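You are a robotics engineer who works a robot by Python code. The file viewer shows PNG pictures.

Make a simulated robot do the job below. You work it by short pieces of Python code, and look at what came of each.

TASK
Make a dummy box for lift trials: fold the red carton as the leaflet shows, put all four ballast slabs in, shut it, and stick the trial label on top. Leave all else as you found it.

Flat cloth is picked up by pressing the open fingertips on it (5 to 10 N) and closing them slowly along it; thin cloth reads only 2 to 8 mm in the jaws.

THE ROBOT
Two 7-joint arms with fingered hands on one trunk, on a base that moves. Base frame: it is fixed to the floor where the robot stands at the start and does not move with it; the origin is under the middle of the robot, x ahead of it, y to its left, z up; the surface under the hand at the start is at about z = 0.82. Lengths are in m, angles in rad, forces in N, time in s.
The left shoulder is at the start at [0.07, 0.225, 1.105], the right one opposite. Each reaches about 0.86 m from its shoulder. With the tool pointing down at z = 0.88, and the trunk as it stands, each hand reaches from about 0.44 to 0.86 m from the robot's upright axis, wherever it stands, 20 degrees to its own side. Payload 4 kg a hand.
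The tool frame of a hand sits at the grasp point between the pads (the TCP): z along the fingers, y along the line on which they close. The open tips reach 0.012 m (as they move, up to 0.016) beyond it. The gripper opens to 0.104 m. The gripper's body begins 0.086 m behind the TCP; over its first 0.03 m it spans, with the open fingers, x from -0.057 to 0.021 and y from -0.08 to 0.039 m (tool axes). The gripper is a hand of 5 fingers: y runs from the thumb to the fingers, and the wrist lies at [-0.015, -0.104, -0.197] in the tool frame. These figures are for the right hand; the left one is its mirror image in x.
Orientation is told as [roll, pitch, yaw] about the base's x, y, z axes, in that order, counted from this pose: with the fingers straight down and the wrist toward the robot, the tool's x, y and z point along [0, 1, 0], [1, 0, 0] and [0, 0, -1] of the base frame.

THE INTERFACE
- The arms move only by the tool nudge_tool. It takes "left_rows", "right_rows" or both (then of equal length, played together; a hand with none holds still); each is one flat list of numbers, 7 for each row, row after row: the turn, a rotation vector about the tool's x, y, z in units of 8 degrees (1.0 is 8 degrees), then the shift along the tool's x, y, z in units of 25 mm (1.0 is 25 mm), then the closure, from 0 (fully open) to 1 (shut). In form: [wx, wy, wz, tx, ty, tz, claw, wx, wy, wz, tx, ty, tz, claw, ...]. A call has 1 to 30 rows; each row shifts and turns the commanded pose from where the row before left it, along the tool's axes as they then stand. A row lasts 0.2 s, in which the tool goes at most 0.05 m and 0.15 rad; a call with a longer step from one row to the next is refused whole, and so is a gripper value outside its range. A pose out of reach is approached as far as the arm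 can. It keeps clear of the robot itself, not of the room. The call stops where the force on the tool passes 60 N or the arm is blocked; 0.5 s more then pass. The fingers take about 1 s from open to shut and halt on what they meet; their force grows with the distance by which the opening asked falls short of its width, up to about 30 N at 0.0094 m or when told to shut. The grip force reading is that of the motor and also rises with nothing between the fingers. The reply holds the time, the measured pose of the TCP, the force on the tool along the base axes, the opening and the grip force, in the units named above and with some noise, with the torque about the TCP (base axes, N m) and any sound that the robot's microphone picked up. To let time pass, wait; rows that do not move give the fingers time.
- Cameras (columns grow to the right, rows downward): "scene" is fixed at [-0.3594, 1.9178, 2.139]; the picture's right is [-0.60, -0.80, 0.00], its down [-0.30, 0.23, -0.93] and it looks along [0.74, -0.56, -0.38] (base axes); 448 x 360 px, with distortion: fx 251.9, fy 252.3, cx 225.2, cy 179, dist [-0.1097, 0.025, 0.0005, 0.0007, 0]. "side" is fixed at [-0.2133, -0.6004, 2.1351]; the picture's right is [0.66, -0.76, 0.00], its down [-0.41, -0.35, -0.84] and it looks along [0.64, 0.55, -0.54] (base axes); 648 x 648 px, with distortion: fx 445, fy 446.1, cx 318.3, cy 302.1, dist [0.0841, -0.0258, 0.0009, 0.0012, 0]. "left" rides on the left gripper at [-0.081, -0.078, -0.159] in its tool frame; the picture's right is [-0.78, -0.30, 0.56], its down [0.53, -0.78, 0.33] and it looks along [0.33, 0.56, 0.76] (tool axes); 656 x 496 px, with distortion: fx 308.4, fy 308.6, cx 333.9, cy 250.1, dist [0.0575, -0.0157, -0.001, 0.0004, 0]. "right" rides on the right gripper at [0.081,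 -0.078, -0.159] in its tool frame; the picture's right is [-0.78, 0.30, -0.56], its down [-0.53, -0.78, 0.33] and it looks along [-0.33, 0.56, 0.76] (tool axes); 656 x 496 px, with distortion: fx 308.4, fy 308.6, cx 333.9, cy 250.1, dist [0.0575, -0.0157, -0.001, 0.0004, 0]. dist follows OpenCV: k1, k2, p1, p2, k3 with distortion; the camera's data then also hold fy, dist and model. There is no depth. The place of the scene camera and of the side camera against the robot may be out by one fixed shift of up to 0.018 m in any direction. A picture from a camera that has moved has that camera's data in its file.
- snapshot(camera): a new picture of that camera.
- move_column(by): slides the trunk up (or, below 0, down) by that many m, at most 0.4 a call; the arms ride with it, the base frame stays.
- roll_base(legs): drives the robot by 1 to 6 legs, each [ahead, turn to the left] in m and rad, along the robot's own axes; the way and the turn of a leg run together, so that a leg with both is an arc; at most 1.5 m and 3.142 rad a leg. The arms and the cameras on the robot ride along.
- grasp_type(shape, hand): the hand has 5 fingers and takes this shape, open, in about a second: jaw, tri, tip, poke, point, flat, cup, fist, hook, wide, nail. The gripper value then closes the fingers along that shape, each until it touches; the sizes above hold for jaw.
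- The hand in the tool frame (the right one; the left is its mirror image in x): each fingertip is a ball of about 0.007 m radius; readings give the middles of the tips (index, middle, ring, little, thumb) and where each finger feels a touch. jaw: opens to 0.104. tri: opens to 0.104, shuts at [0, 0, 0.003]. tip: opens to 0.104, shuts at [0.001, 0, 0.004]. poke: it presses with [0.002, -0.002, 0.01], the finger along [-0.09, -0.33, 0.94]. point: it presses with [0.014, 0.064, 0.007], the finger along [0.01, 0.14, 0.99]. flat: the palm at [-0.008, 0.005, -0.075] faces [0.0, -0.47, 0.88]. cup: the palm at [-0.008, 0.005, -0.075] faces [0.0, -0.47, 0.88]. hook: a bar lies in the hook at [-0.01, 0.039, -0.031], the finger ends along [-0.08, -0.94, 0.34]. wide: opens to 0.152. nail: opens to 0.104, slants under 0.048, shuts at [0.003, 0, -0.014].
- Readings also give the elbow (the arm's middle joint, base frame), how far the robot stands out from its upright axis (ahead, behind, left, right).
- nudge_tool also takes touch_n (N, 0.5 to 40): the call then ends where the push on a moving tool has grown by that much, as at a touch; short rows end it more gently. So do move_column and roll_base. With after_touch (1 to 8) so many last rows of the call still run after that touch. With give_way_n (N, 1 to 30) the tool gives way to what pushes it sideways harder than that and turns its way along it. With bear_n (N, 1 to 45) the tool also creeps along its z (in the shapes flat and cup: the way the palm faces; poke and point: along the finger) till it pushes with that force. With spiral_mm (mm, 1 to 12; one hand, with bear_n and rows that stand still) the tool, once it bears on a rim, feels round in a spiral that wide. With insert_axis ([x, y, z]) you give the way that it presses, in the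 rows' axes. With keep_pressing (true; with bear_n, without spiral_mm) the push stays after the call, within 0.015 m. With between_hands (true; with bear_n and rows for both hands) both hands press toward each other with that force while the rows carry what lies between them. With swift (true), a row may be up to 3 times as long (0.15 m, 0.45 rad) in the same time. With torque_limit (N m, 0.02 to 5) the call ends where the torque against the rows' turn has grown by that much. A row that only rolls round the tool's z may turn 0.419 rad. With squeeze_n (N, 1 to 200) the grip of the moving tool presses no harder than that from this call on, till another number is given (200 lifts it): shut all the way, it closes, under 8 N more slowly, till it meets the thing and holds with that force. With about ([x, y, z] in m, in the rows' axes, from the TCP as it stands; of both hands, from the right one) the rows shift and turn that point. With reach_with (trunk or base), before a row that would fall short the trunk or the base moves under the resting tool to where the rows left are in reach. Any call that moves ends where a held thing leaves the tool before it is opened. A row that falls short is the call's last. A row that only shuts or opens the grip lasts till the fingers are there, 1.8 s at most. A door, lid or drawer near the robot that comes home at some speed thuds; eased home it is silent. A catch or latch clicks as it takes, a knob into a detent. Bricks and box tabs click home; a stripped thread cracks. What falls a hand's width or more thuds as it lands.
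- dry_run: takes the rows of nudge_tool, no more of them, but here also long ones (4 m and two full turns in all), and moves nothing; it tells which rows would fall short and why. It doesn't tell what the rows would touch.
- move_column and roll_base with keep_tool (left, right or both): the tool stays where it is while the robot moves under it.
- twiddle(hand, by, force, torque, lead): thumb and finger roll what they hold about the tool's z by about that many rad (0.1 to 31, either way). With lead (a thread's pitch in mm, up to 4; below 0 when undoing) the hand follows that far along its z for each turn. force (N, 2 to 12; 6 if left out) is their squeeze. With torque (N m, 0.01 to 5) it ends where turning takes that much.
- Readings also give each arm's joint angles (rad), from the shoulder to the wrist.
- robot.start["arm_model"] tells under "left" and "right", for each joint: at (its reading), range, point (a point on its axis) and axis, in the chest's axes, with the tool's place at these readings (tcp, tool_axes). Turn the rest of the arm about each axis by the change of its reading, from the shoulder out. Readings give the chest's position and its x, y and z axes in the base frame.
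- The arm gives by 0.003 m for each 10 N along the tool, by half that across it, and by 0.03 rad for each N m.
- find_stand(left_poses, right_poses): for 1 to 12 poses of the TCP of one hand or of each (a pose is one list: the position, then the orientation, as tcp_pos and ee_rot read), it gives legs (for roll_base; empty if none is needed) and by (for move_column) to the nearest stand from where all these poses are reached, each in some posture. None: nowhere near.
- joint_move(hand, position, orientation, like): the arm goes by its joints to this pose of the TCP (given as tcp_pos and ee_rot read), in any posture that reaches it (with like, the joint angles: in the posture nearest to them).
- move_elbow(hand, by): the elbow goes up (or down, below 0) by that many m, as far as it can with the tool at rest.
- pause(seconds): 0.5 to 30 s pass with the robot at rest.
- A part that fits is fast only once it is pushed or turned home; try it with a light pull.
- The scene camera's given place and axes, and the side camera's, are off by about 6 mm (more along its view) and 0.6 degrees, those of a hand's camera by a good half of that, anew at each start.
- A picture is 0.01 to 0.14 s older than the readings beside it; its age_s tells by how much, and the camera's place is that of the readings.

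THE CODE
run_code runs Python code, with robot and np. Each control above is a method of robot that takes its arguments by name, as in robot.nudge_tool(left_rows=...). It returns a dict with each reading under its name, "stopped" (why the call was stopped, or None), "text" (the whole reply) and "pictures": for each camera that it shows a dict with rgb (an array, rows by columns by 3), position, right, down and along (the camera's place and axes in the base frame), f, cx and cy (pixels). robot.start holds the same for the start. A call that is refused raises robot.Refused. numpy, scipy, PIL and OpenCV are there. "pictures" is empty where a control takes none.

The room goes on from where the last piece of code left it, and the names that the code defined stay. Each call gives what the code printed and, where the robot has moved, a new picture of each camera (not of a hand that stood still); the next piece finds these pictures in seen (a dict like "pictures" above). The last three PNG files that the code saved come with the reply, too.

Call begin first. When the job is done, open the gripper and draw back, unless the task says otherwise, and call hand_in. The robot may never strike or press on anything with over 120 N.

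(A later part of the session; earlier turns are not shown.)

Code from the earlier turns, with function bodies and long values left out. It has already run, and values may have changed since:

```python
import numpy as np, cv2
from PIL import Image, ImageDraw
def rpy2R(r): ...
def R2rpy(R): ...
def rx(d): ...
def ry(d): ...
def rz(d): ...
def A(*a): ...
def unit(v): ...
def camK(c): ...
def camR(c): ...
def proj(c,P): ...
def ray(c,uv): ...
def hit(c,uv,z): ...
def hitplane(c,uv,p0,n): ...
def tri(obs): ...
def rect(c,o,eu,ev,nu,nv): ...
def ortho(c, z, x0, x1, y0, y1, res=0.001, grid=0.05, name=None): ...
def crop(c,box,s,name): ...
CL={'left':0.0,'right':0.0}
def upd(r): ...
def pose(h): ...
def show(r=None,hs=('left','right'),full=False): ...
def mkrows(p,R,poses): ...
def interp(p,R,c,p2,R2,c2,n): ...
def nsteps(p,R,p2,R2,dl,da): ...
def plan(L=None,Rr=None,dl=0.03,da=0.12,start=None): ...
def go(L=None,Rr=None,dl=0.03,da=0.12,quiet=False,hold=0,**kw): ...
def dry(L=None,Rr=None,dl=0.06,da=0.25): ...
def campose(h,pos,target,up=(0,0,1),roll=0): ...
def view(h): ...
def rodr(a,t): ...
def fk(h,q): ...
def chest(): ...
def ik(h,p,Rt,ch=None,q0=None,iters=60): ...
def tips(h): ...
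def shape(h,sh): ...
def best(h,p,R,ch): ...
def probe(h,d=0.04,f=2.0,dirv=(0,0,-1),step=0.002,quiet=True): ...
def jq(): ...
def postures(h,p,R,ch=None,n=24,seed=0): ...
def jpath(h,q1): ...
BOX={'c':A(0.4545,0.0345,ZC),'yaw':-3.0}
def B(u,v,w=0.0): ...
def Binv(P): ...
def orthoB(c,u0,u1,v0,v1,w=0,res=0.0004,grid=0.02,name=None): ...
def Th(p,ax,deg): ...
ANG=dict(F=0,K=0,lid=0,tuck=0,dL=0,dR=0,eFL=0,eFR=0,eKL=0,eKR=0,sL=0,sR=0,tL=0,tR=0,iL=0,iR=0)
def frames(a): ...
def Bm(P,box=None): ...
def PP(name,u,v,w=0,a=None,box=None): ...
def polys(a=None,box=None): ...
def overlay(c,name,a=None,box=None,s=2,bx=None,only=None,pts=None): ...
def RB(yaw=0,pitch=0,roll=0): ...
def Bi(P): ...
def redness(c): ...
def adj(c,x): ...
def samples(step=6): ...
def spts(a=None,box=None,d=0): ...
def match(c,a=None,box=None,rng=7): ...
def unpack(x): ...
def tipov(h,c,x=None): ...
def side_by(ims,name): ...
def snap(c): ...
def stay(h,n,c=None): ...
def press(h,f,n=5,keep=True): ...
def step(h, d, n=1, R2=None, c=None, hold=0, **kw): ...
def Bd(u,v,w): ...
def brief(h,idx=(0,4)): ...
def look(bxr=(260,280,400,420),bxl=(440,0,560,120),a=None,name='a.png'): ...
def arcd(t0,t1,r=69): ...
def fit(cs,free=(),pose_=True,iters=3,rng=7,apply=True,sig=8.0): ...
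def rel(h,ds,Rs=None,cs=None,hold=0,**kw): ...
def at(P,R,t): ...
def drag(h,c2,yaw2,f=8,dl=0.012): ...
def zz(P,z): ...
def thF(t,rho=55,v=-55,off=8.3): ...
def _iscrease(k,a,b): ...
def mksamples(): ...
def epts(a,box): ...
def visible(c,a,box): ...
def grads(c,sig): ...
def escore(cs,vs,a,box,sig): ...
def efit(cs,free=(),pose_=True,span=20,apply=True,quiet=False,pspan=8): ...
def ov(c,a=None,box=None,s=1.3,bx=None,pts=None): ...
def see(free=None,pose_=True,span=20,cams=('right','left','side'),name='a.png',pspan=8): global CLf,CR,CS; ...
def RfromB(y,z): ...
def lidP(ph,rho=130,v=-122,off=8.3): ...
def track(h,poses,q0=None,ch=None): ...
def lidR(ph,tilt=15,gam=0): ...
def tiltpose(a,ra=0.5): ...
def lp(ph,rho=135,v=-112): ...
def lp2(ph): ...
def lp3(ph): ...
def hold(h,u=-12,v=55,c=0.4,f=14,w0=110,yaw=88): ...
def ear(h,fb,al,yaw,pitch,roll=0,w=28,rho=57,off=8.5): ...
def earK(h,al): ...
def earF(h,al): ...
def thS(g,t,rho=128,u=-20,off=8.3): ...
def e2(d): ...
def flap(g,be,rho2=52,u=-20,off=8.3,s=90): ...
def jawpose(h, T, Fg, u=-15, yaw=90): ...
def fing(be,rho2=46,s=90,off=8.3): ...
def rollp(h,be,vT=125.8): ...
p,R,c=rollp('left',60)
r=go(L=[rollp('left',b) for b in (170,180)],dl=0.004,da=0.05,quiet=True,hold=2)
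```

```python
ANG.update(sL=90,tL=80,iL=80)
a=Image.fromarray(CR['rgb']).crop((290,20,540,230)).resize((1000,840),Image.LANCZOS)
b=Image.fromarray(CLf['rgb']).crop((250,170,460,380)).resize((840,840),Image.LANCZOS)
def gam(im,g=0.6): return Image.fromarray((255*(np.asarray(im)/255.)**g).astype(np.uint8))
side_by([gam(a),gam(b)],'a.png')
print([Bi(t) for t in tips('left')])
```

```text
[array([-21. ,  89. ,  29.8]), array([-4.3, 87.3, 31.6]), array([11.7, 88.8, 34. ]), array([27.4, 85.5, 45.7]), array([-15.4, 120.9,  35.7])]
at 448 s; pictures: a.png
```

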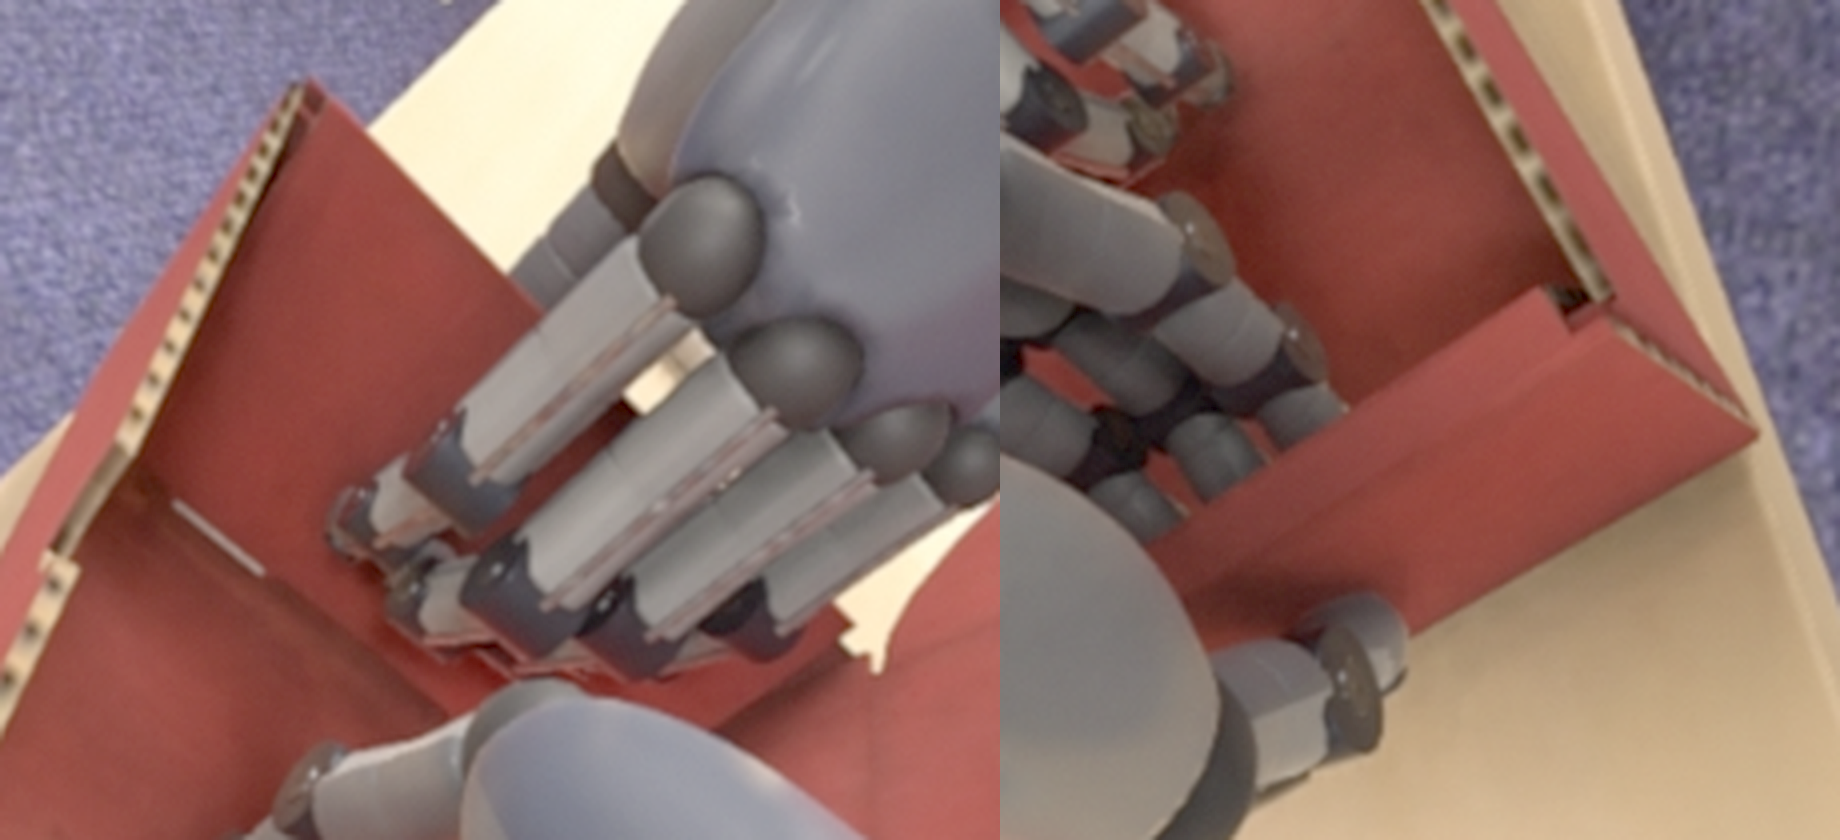

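```python
for uv,u in (((334.2,145.5),-54),((355.3,163.0),-28)):
    print(Bi(hitplane(CR,uv,Bm((u,0,0)),Bd(1,0,0))[0]), [Bi(hit(CR,uv,BOX['c'][2]+w/1000)[0]) for w in (1,4,8)])
print('top corner of inner flap', [Bi(hitplane(CR,A(315,112)/4+A(290,20)-0.5,Bm((-74,0,0)),Bd(1,0,0))[0])])
print(tri([(CR,A(315,112)/4+A(290,20)-0.5),(CLf,A(1547-1000,287)/4+A(250,170)-0.5)]))
print(Bi(tri([(CR,A(315,112)/4+A(290,20)-0.5),(CLf,A(1547-1000,287)/4+A(250,170)-0.5)])[0]))
print(Bi(tri([(CR,A(310,78)/4+A(290,20)-0.5),(CLf,A(1608-1000,312)/4+A(250,170)-0.5)])[0]))
for uv in ((547,287),(568,335),(608,312),(756,432)):
    print(uv,Bi(hitplane(CLf,A(*uv)/4+A(250,170)-0.5,Bm((-74 if uv[0]<600 else -78.3,0,0)),Bd(1,0,0))[0]))
```

```text
[-54.   73.1  17.2] [array([-49.2,  93.2,   1. ]), array([-50.1,  89.5,   4. ]), array([-51.3,  84.5,   8. ])]
[-28.   84.8   7.5] [array([-25.1,  92.9,   1. ]), array([-26.5,  89.2,   4. ]), array([-28.2,  84.2,   8. ])]
top corner of inner flap [array([-74. , 112.2,  67.7])]
(array([0.2322, 0.1361, 0.892 ]), [0.2617212291695717, 0.40659172420728856])
[-74.7 107.5  69.8]
[-78.6 114.1  69.9]
(547, 287) [-74.  105.4  65.4]
(568, 335) [-74.  113.3  68.2]
(608, 312) [-78.3 111.3  62.7]
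(756, 432) [-78.3 116.3   2.3]
at 448 s; pictures: none, as the robot has not moved
```

```python
for i in range(4):
    r=step('left',Bd(0,0.5,2.5),1,c=1.0,hold=2); brief('left'); print('  w',r['left_width'],r['left_grip_force'])
    F=r.get('left_mean force',r['left_force'])
    if F[2]<-1.5 or r['left_width']<0.014: break
```

```text
l tcp [-15.  107.2  35.6] tips [-21.1  89.5  30.8] [-15.5 121.1  36. ] F [-2.0, -4.17, 15.04] touch [[-0.0056, 0.0144, 0.0051], [0.0111, 0.015, 0.006], [0.0275, 0.0132, 0.0022], None, [-0.0004, -0.0086, 0.0013]]  []
  w 0.027 14.7
l tcp [-14.8 107.9  34.5] tips [-20.9  90.2  29.7] [-15.9 121.2  34.3] F [-2.11, -5.27, 9.57] touch [[-0.0059, 0.0162, 0.0052], [0.0104, 0.0162, 0.0049], [0.0267, 0.0138, 0.002], None, [-0.0009, -0.0074, 0.0005]]  []
  w 0.0269 15.3
l tcp [-14.4 108.6  35.6] tips [-20.3  89.7  29.9] [-15.4 122.   35.4] F [-1.57, -6.3, 5.61] touch [[-0.007, 0.0158, 0.0046], [0.0107, 0.0163, 0.0045], [0.0274, 0.0141, 0.0012], None, [-0.0011, -0.0082, 0.0002]]  []
  w 0.0263 14.8
l tcp [-14.5 108.9  36. ] tips [-20.5  90.   30.3] [-15.5 122.3  35.8] F [-0.97, -6.55, 3.2] touch [[-0.0061, 0.0162, 0.0054], [0.011, 0.0157, 0.0058], [0.027, 0.0145, 0.0017], None, [-0.0014, -0.0074, 0.0002]]  []
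  w 0.0265 14.8
at 451 s; pictures: scene, side
```

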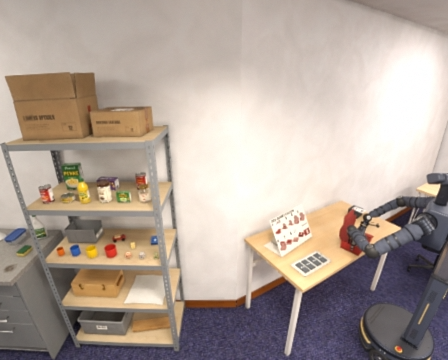

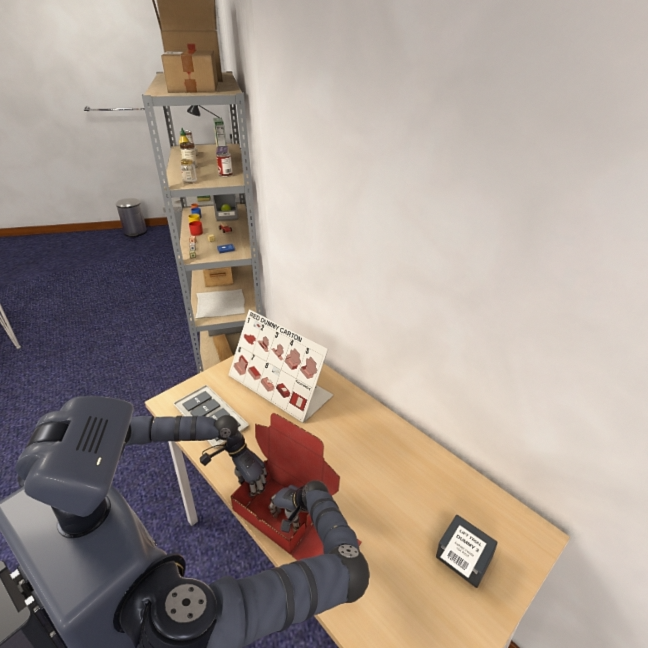

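```python
r=step('left',Bd(0,-0.5,2.5),1,c=1.0,hold=3); brief('left'); print('  w',r['left_width'],r['left_grip_force'])
for sq in (20,25):
    r=upd(robot.nudge_tool(left_rows=stay('left',4,1.0),squeeze_n=sq)); brief('left'); print('  w',r['left_width'],r['left_grip_force'])
    if r['left_width']<0.014: break
show(r,('left',))
see()
a=Image.fromarray(CR['rgb']).crop((290,20,540,230)).resize((1000,840),Image.LANCZOS)
b=Image.fromarray(CLf['rgb']).crop((250,170,460,380)).resize((840,840),Image.LANCZOS)
side_by([gam(a),gam(b)],'a.png')
```

```text
l tcp [-15.  109.1  36.6] tips [-20.9  90.2  30.8] [-15.9 121.5  37.2] F [-0.21, -7.35, -0.23] touch [[-0.0058, 0.0163, 0.0058], [0.0108, 0.0166, 0.0053], [0.0267, 0.0152, 0.0018], None, [-0.0013, -0.0071, 0.0003]]  []
  w 0.0257 15.0
l tcp [-15.  109.5  36.6] tips [-21.2  90.4  30.6] [-15.8 121.9  37.2] F [-0.26, -7.09, 0.1] touch [[-0.006, 0.0151, 0.005], [0.0124, 0.0161, 0.0058], [0.0273, 0.0143, 0.0021], None, [-0.0005, -0.0066, 0.0006]]  []
  w 0.0224 20.3
l tcp [-15.7 110.   37.3] tips [-21.7  93.5  31. ] [-16.8 120.6  38.2] F [-0.26, -6.13, -0.22] touch [[-0.0061, 0.0148, 0.0051], [0.0129, 0.0152, 0.0075], [0.027, 0.0128, 0.0015], None, [-0.001, -0.0062, 0.0011]]  []
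  w 0.0209 25.1
t=453.9 stopped: None
  left p [0.2907 0.1443 0.8595] rpy [ -0.2   7.2 -84.7] F [-0.4, -6.6, 0.1] T [-0.17, 0.01, -0.07] w 0.0209 g 25.1
   | left_mean force: [-0.26, -6.13, -0.22]
   | left_touch: [[-0.0061, 0.0148, 0.0051], [0.0129, 0.0152, 0.0075], [0.027, 0.0128, 0.0015], -, [-0.001, -0.0062, 0.0011]]
   | right_mean force: [-0.84, -0.1, 18.24]
   | right_still pressing with: 18
   | right_touch: [[0.0101, 0.0384, 0.0118], [-0.0084, 0.0365, 0.0117], -, -, [0.0034, -0.0426, 0.0111]]
   | left joints allow a turn about the tool's z of: [5.76, -0.524]
at 454 s; pictures: scene, left, side, a.png
```

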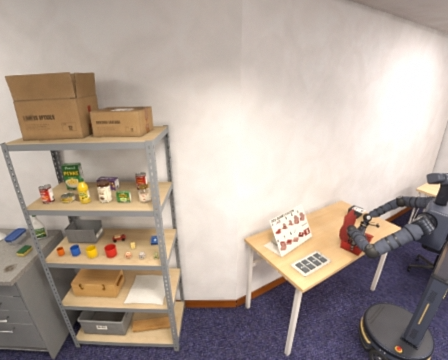

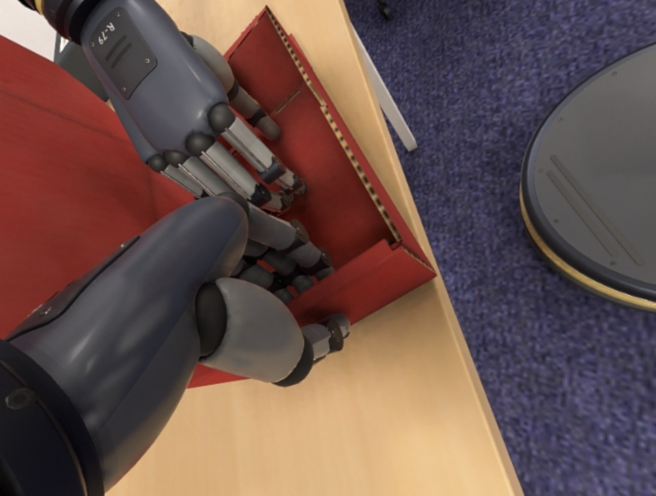

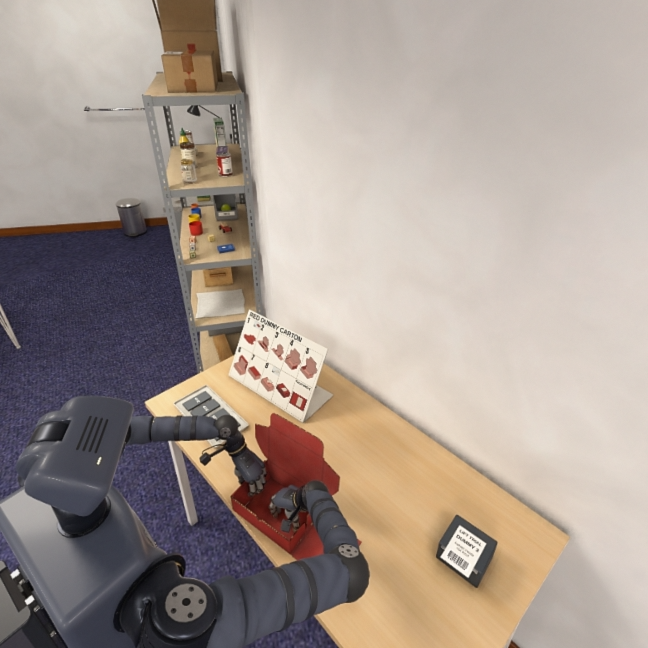

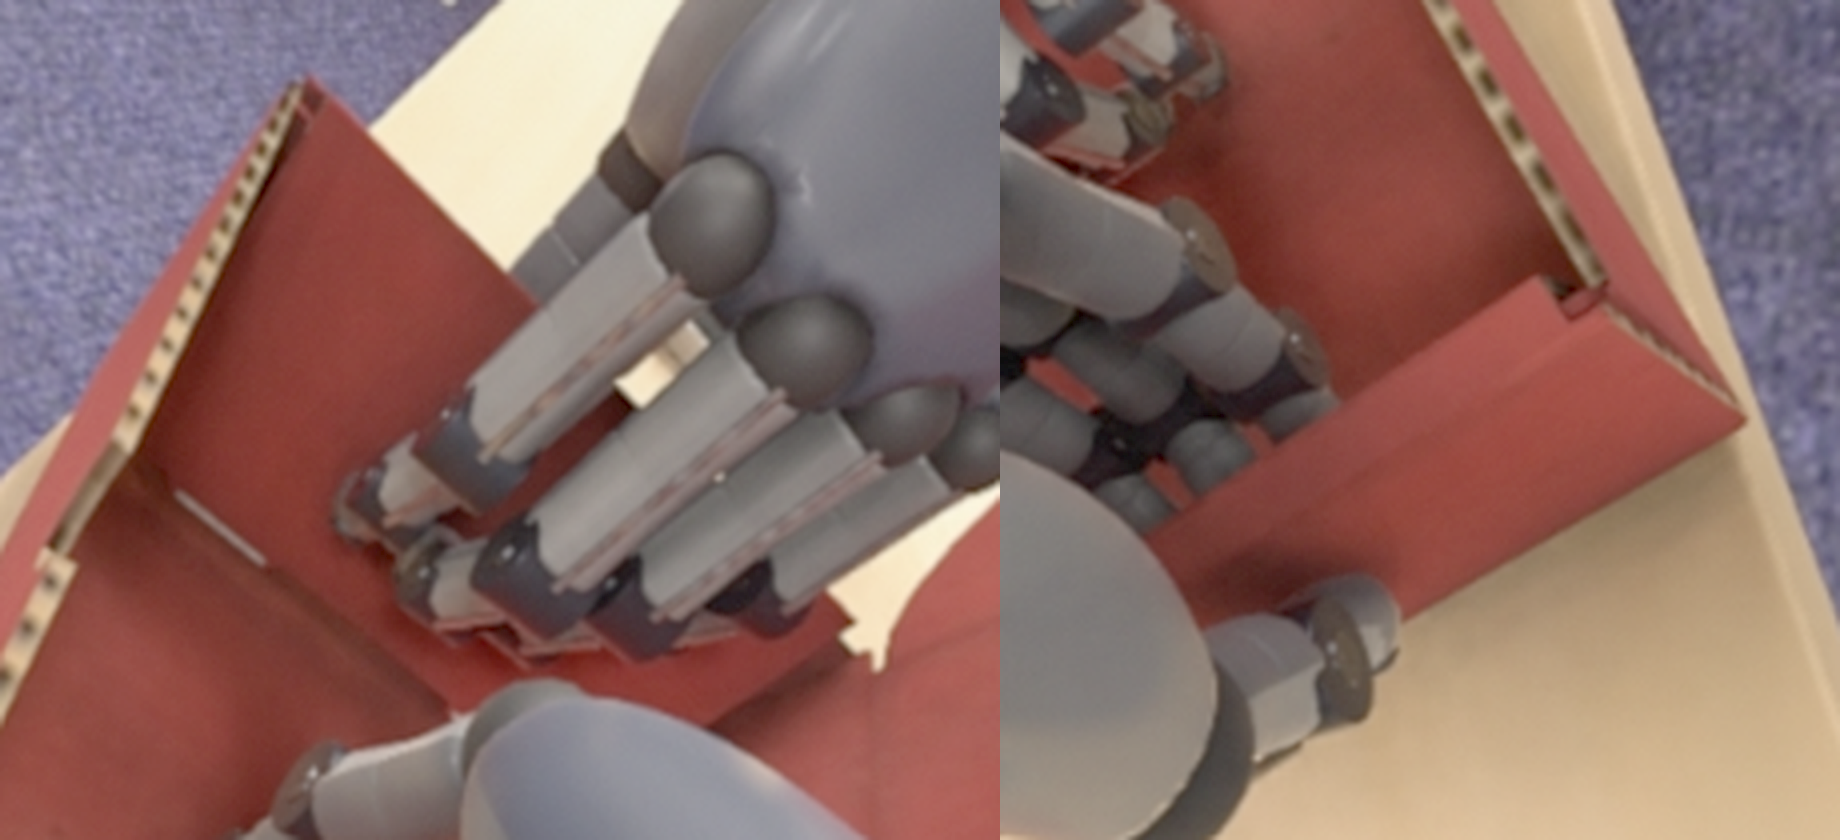

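```python
def sync(h):
    pass
r=step('left',Bd(0,-6,0),2,c=0.72,hold=3); brief('left'); print('  w',r['left_width'],r['left_grip_force'])
p,R,c=jawpose('left',(126,19),(80,18),u=-12)
r=go(L=[(p,R,c)],dl=0.004,da=0.04,quiet=True,hold=2,squeeze_n=25); brief('left',(0,1,2,3,4)); print('  w',r['left_width'],r['left_grip_force'],Bi(p))
```

```text
l tcp [-13.7 106.4  35.4] tips [-19.7  84.3  28.1] [-15.1 122.7  36.1] F [-0.54, -0.02, 0.52] touch [[-0.0055, 0.0179, 0.0066], None, None, None, [-0.001, -0.0092, 0.001]]  []
  w 0.0303 0.0
l tcp [-11.5 104.7  22.9] tips [-17.5  83.2  18.8] [-0.4 84.1 19.9] [14.9 83.9 22.6] [31.3 83.5 34.5] [-11.9 122.3  20.9] F [-0.54, 2.62, 2.78] touch [None, [0.0106, 0.0144, 0.0053], None, None, [0.0, -0.0119, 0.0015]]  []
  w 0.0285 0.1 [-12.  102.4  21.5]
at 457 s; pictures: scene, left, side
```

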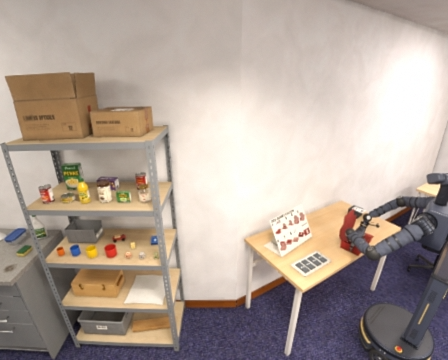

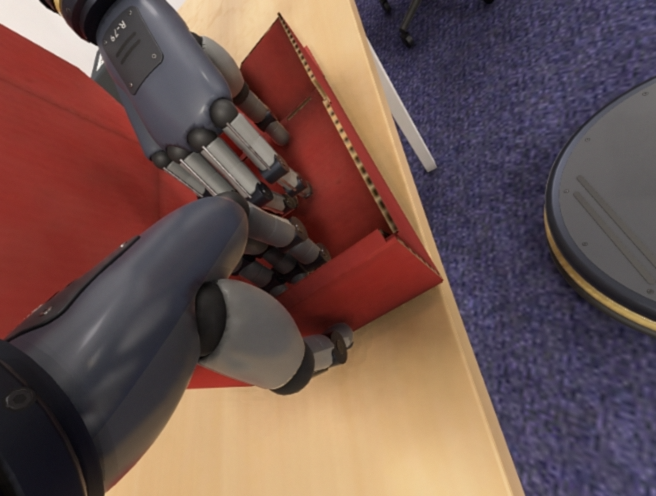

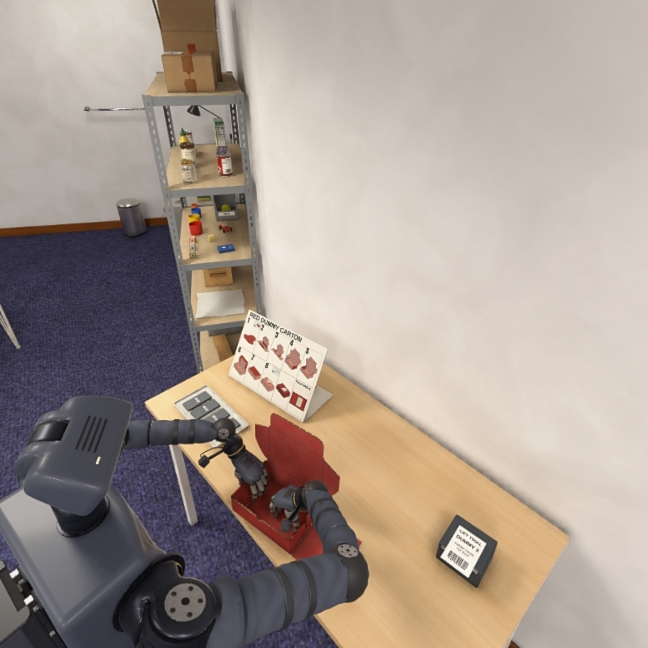

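```python
r=step('left',Bd(0,0,-4),2,hold=1); brief('left')
c0=CL['left']
for i in range(4):
    r=step('left',Bd(0,2.6,0.3),2,c=c0+(i+1)*0.055,hold=2,squeeze_n=25); brief('left'); print('  c',round(CL['left'],2),'w',r['left_width'],r['left_grip_force'])
r=upd(robot.nudge_tool(left_rows=stay('left',4,1.0),squeeze_n=25)); show(r,('left',)); brief('left')
see()
a=Image.fromarray(CR['rgb']).crop((290,20,540,230)).resize((1000,840),Image.LANCZOS)
b=Image.fromarray(CLf['rgb']).crop((250,170,460,380)).resize((840,840),Image.LANCZOS)
side_by([gam(a),gam(b)],'a.png')
```

```text
l tcp [-11.9 107.   18.7] tips [-17.8  85.5  14.5] [-13.5 122.6  18.8] F [-1.2, 5.3, 4.2] touch [None, [0.012, 0.0154, 0.0041], None, None, [-0.0012, -0.0102, 0.0008]]  []
l tcp [-11.9 105.9  19.2] tips [-17.9  88.1  15. ] [-11.8 123.2  17.5] F [-0.23, 2.63, 1.55] touch [None, None, [0.028, 0.0102, 0.0009], None, [-0.0004, -0.0102, 0.0025]]  []
  c 0.76 w 0.0239 2.0
l tcp [-12.8 108.6  19.2] tips [-18.7  94.3  16.5] [-13.4 123.3  17.3] F [-0.3, 3.58, 0.23] touch [[-0.0059, 0.0083, 0.0036], None, None, None, [-0.0008, -0.0069, 0.002]]  []
  c 0.81 w 0.018 2.3
l tcp [-12.2 112.4  19.6] tips [-17.8 101.2  16.2] [-13.1 122.8  18.4] F [0.3, 2.55, 0.38] touch [[-0.006, 0.0056, 0.0028], None, [0.0278, 0.0068, -0.0001], None, [0.0001, -0.0038, 0.0007]]  []
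  c 0.87 w 0.0131 5.0
l tcp [-12.6 114.2  19.7] tips [-17.4 102.4  15.5] [-12.1 122.7  18. ] F [-0.07, -0.99, 0.38] touch [[-0.0048, 0.0063, 0.004], [0.0115, 0.0062, 0.0031], [0.0266, 0.006, 0.0006], [0.0428, 0.0054, -0.0125], [0.0005, -0.0032, 0.0026]]  []
  c 0.92 w 0.0098 6.8
t=464.8 stopped: None
  left p [0.2957 0.1485 0.8424] rpy [ -0.1   1.3 -84.5] F [2.4, -2.1, -0.2] T [-0.04, 0.02, -0.04] w 0.006 g 25.0
   | left_mean force: [1.15, -2.85, 0.35]
   | left_touch: [[-0.0094, 0.006, 0.0037], [0.01, 0.0061, 0.0026], [0.0279, 0.0069, -0.0008], [0.0432, 0.0064, -0.0122], [-0.0009, -0.0029, 0.0018]]
   | right_mean force: [-0.85, -0.55, 18.7]
   | right_still pressing with: 18
   | right_touch: [[0.0101, 0.0385, 0.0105], [-0.0084, 0.0358, 0.0121], -, -, [0.0039, -0.0433, 0.0111]]
   | left joints allow a turn about the tool's z of: [4.887, -1.047]
l tcp [-10.4 113.7  20.2] tips [-19.9 104.   16.2] [-11.7 121.9  19.1] F [1.15, -2.85, 0.35] touch [[-0.0094, 0.006, 0.0037], [0.01, 0.0061, 0.0026], [0.0279, 0.0069, -0.0008], [0.0432, 0.0064, -0.0122], [-0.0009, -0.0029, 0.0018]]  []
at 465 s; pictures: scene, left, side, a.png
```

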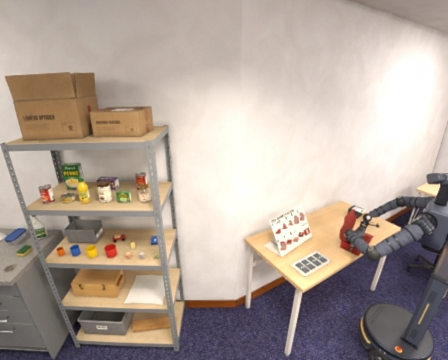

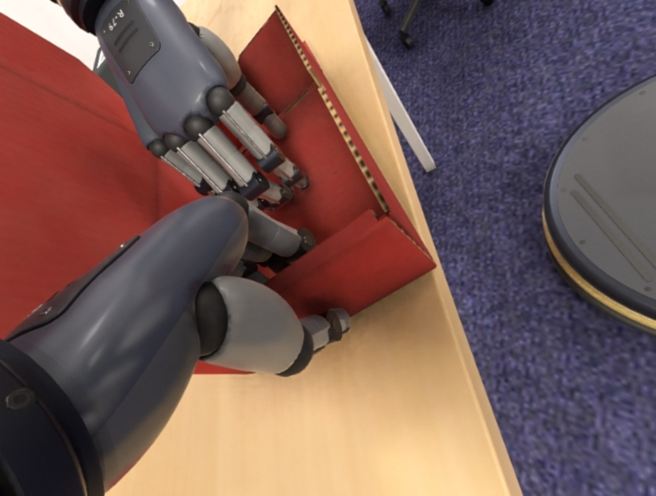

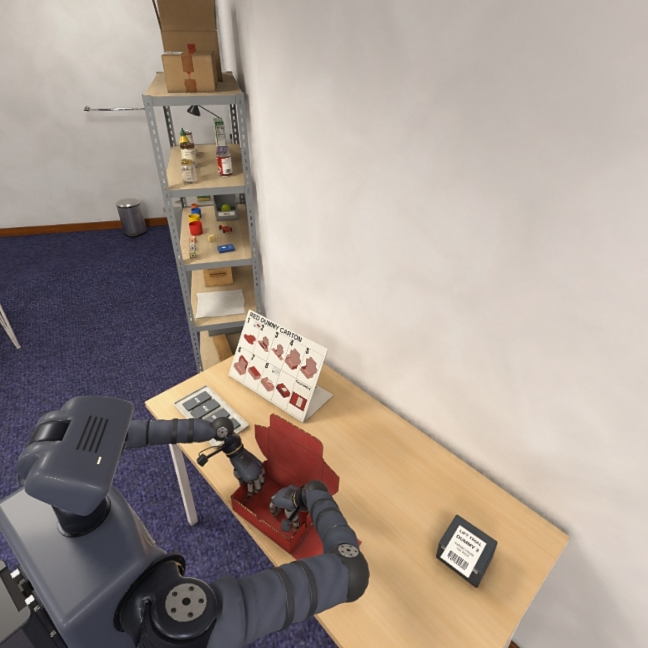

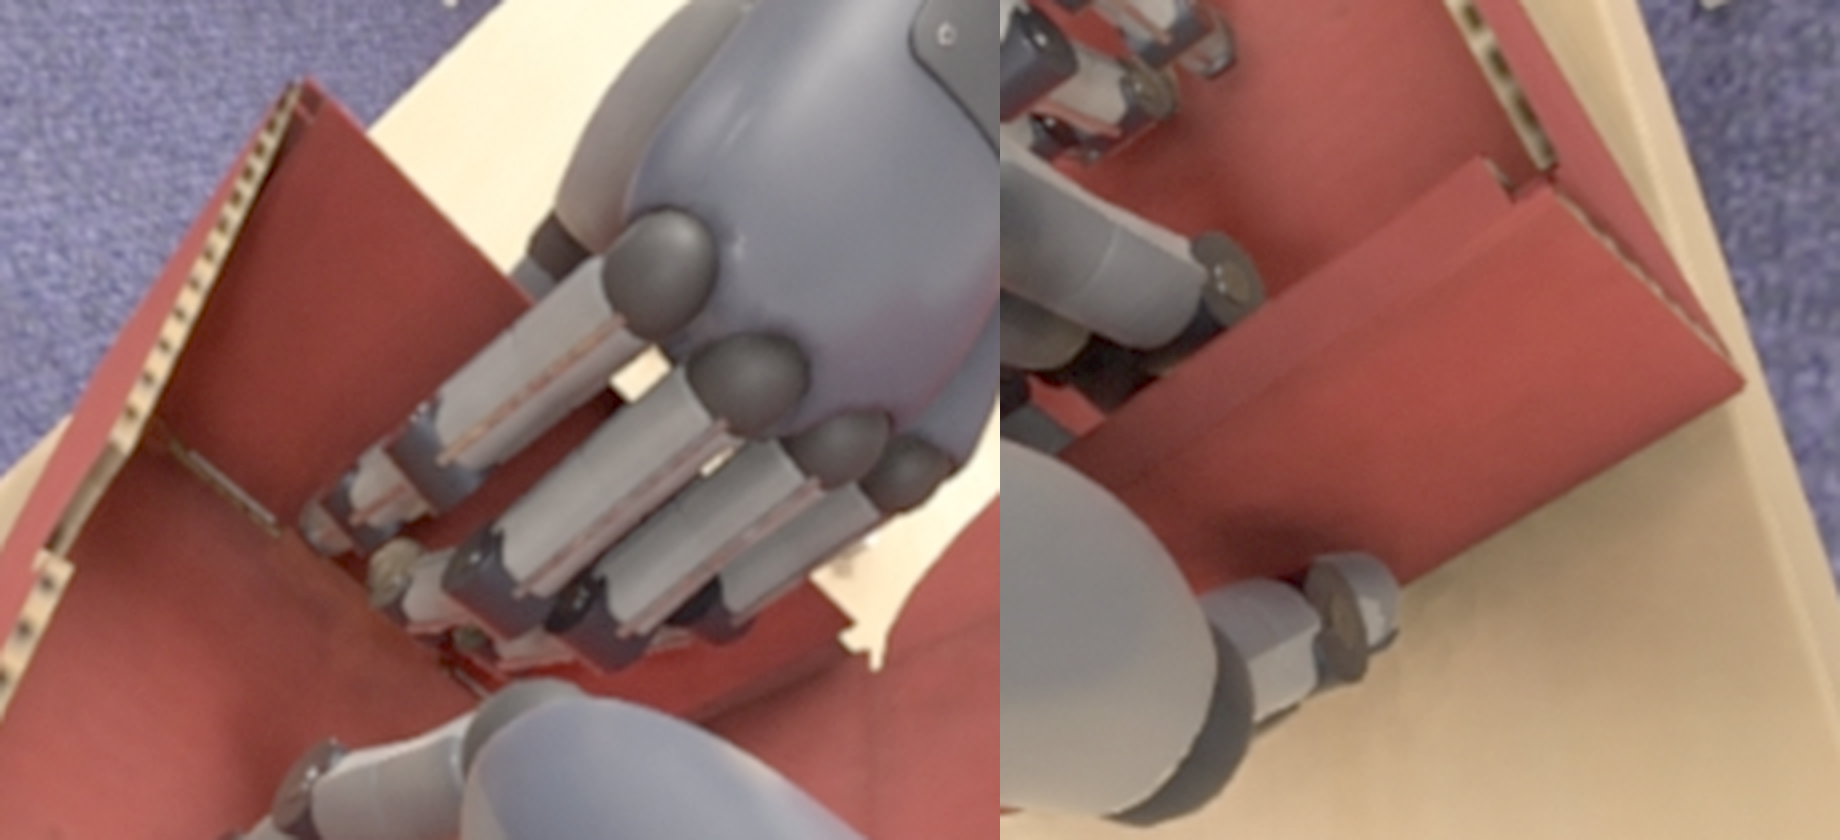

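```python
print(r['text'])
r=step('left',Bd(0,-1,0),1,c=0.9,hold=2); brief('left')
r=step('left',Bd(0,-7,0),3,c=0.7,hold=3); brief('left'); show(r,('left',))
see()
a=Image.fromarray(CR['rgb']).crop((290,20,540,230)).resize((1000,840),Image.LANCZOS)
b=Image.fromarray(CLf['rgb']).crop((250,170,460,380)).resize((840,840),Image.LANCZOS)
side_by([gam(a),gam(b)],'a.png')
```

```text
time: 464.8
left_tcp_pos: [0.2957, 0.1485, 0.8424]
left_ee_rot: [-0.002, 0.023, -1.474]
left_force: [2.4, -2.1, -0.2]
left_mean force: [1.15, -2.85, 0.35]
left_ft_torque: [-0.04, 0.02, -0.04]
left_width: 0.006
left_grip_force: 25.0
left_shape: jaw
left_fingertips: [[-0.0095, 0.0098, 0.0038], [0.0106, 0.0114, 0.0034], [0.0281, 0.0112, -0.0009], [0.0415, 0.0111, -0.0116], [-0.0013, -0.0082, 0.0013]]
left_touch: [[-0.0094, 0.006, 0.0037], [0.01, 0.0061, 0.0026], [0.0279, 0.0069, -0.0008], [0.0432, 0.0064, -0.0122], [-0.0009, -0.0029, 0.0018]]
left_joint angles: [0.641, 0.698, -1.005, 1.51, -1.709, 1.025, 2.145]
left_elbow: [0.0523, 0.4254, 1.099]
right_tcp_pos: [0.3069, -0.0087, 0.8343]
right_ee_rot: [-0.002, -0.001, 1.629]
right_force: [-0.9, 0.2, 18.8]
right_mean force: [-0.85, -0.55, 18.7]
right_still pressing with: 18
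right_ft_torque: [-0.21, 0.08, -0.01]
right_width: 0.0599
right_grip_force: 0.7
right_shape: jaw
right_fingertips: [[0.0059, 0.0358, 0.0041], [-0.011, 0.0362, 0.0036], [-0.0283, 0.0376, 0.0006], [-0.0438, 0.0411, -0.0117], [-0.0004, -0.0393, 0.0033]]
right_touch: [[0.0101, 0.0385, 0.0105], [-0.0084, 0.0358, 0.0121], -, -, [0.0039, -0.0433, 0.0111]]
right_joint angles: [1.168, 0.394, -1.822, 1.297, 1.911, -0.635, -1.033]
right_elbow: [0.1705, -0.3318, 1.1774]
left joints allow a turn about the tool's z of: [4.887, -1.047]
trunk travel left (down, up): [-0.8, 0.14]
robot x, y, heading: [-0.1799, 0.0018, -0.002]
stands out: [0.57, 0.27, 0.504, 0.41]
chest position: [-0.186, -0.0011, 1.3045]
chest axes: [[1.0, -0.0002, 0.0015], [0.0002, 1.0, 0.0004], [-0.0015, -0.0004, 1.0]]
l tcp [-12.4 113.   18.7] tips [-22.4 100.3  14.5] [-14.6 124.8  16.6] F [0.51, -0.66, 0.42] touch [[-0.0095, 0.006, 0.0036], None, [0.028, 0.0058, 0.0], None, [-0.002, -0.0036, 0.0022]]  []
l tcp [-13.  105.8  18.5] tips [-19.5  82.8  14. ] [-13.5 129.8  16.1] F [0.06, -0.41, 0.23] touch [[-0.0064, 0.0169, 0.0061], [0.0107, 0.0176, 0.0056], None, None, None]  []
t=467.5 stopped: None
  left p [0.2938 0.1404 0.8407] rpy [ -0.1   1.4 -84.2] F [-0.5, -0.2, 0.7] T [0.0, 0.02, 0.0] w 0.0311 g 0.0
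   | left_mean force: [0.06, -0.41, 0.23]
   | left_touch: [[-0.0064, 0.0169, 0.0061], [0.0107, 0.0176, 0.0056], -, -, -]
   | right_mean force: [-0.8, -0.58, 18.8]
   | right_still pressing with: 18
   | right_touch: [[0.0099, 0.0383, 0.0115], [-0.0075, 0.0364, 0.012], -, -, [0.0035, -0.0432, 0.0108]]
   | left joints allow a turn about the tool's z of: [5.934, -0.873]
at 468 s; pictures: scene, left, side, a.png
```

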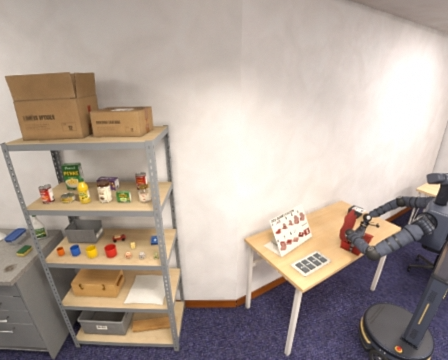

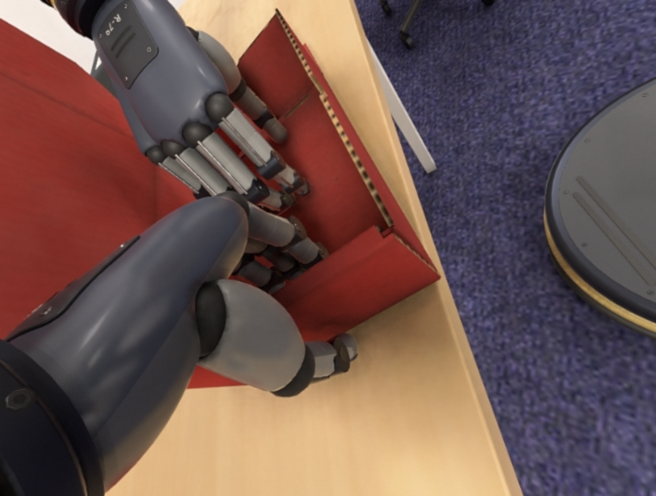

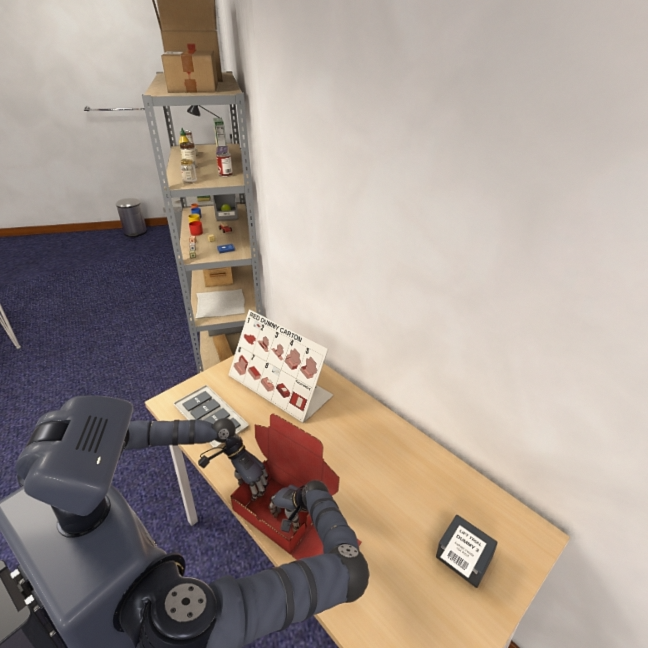

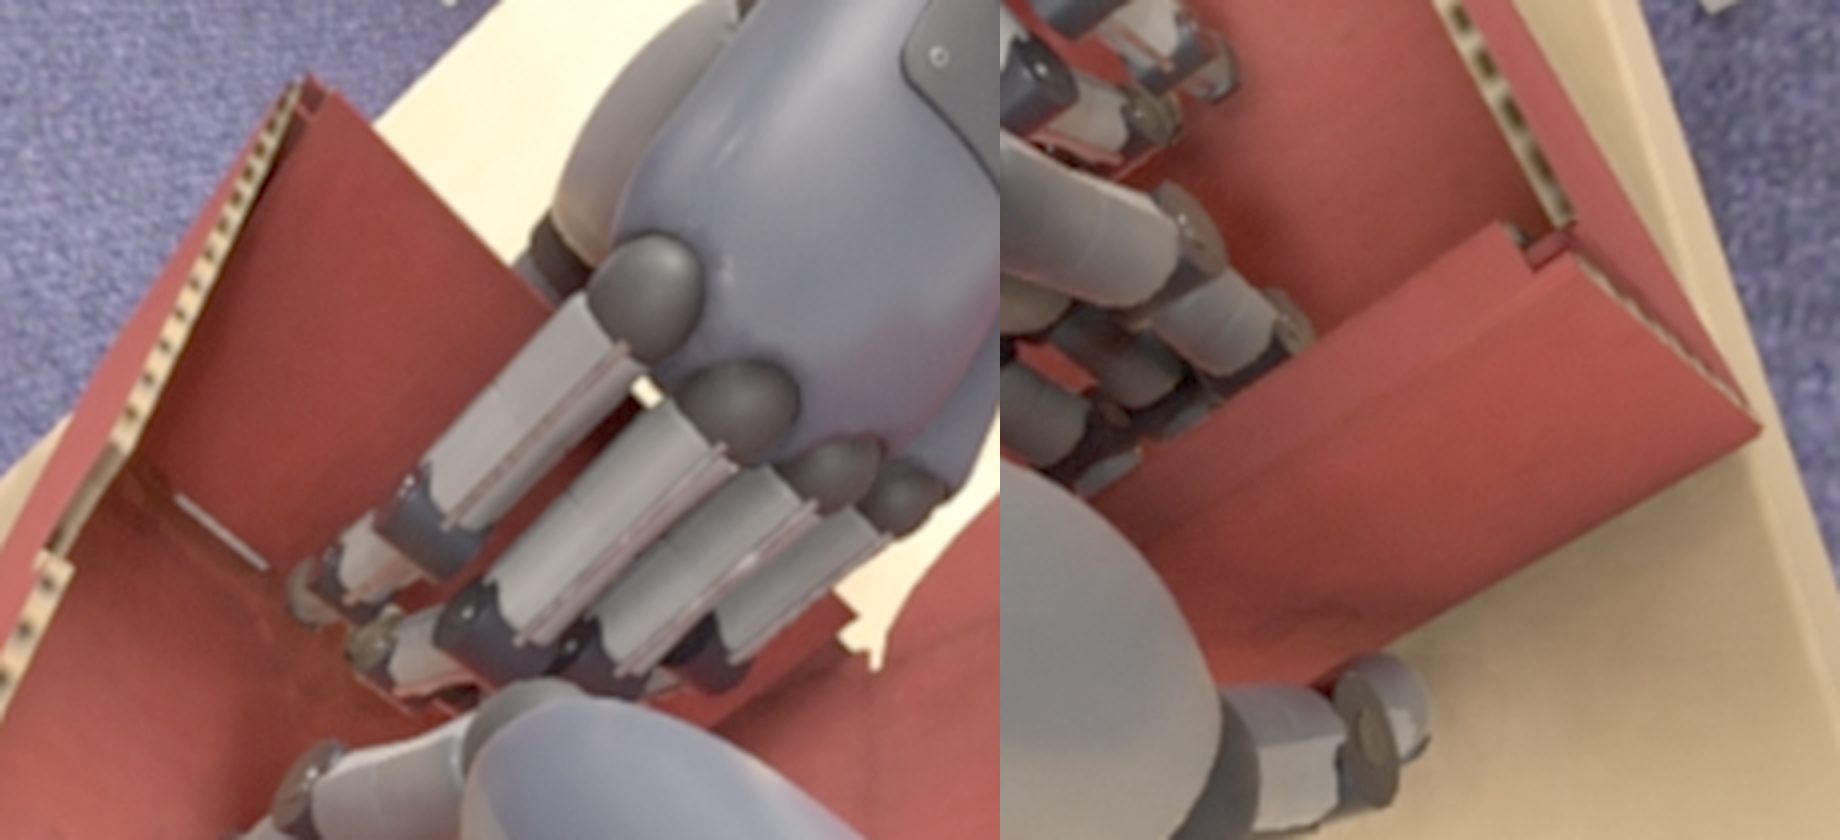

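```python
o=A(290,20)-0.5
for uv in ((187,457),(275,528)):
    print('home',[Bi(hitplane(CR,A(*uv)/4+o,Bm((0,v,0)),Bd(0,1,0))[0]) for v in (108,111.5)])
print(proj(CR,Bm(A((-57,109,1),(-25,109,1),(-57,114,1),(-25,114,1))))*4-4*o)
def close_pair(name='a.png'):
    see()
    a=Image.fromarray(CR['rgb']).crop((290,20,540,230)).resize((1000,840),Image.LANCZOS)
    b=Image.fromarray(CLf['rgb']).crop((250,170,460,380)).resize((840,840),Image.LANCZOS)
    side_by([gam(a),gam(b)],name)
def extra(r):
    return [l for l in r['text'].split('\n') if not l.startswith(('time','left_','right_','trunk','robot x','stands','chest','left joints','right joints'))]
r=step('left',Bd(0,7.5,0),5,c=0.93,hold=2,squeeze_n=12); brief('left'); print(extra(r))
r=upd(robot.nudge_tool(left_rows=stay('left',3,1.0),squeeze_n=12)); brief('left'); print(r['left_width'],r['left_grip_force'],extra(r))
for i in range(4):
    r=step('left',Bd(0,0,-1.5),1,hold=2); brief('left'); print(r['left_width'],r['left_grip_force'],extra(r))
close_pair()
```

```text
home [array([-52.1, 108. ,   0.4]), array([-51.3, 111.5,  -2.2])]
home [array([-26.8, 108. ,   0.9]), array([-25.7, 111.5,  -1.7])]
[[171.8824 437.9338]
 [281.9128 529.9421]
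 [178.0324 424.3791]
 [286.8095 516.149 ]]
l tcp [-13.1 113.3  18.6] tips [-18.4 101.5  16. ] [-12.8 121.4  17.5] F [0.4, 1.28, -0.15] touch [[-0.006, 0.0071, 0.0031], [0.0105, 0.0067, 0.0029], None, [0.0431, 0.0067, -0.0121], [-0.0001, -0.002, 0.0007]]  []
[]
l tcp [-13.  112.9  18.8] tips [-18.3 101.1  16.2] [-14.3 121.   18.3] F [0.57, 0.25, 0.47] touch [[-0.0059, 0.0072, 0.0041], [0.0104, 0.0066, 0.0037], None, [0.0427, 0.0059, -0.011], [-0.001, -0.0033, 0.0011]]  []
0.011 12.0 []
l tcp [-13.  112.9  18.6] tips [-18.3 101.1  16. ] [-13.9 120.6  15.8] F [-0.25, -0.37, 2.07] touch [[-0.0061, 0.0067, 0.0035], [0.011, 0.0068, 0.0039], None, [0.0421, 0.0068, -0.012], [-0.0006, -0.0036, 0.0017]]  []
0.0108 11.7 []
l tcp [-13.  112.8  18.2] tips [-19.3 101.7  15.3] [-13.8 120.5  15.4] F [-1.12, 0.58, 5.77] touch [[-0.0059, 0.0067, 0.0038], [0.0115, 0.0073, 0.0031], None, [0.0419, 0.007, -0.0115], [-0.0005, -0.0032, 0.0026]]  []
0.0109 12.0 []
l tcp [-12.3 114.3  19.9] tips [-18.7 103.2  17. ] [-13.1 121.9  17.1] F [-1.21, 0.78, 8.0] touch [[-0.0058, 0.0066, 0.0026], [0.011, 0.0072, 0.0031], None, [0.0419, 0.0052, -0.0113], [-0.0012, -0.0028, 0.0022]]  []
0.011 12.2 []
l tcp [-12.4 114.4  19.6] tips [-18.8 103.3  16.7] [-13.2 122.   16.8] F [-0.61, 0.24, 9.38] touch [[-0.0057, 0.0071, 0.004], [0.011, 0.0069, 0.0027], None, None, [-0.001, -0.0031, 0.0011]]  []
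0.0105 12.2 []
at 473 s; pictures: scene, left, side, a.png
```

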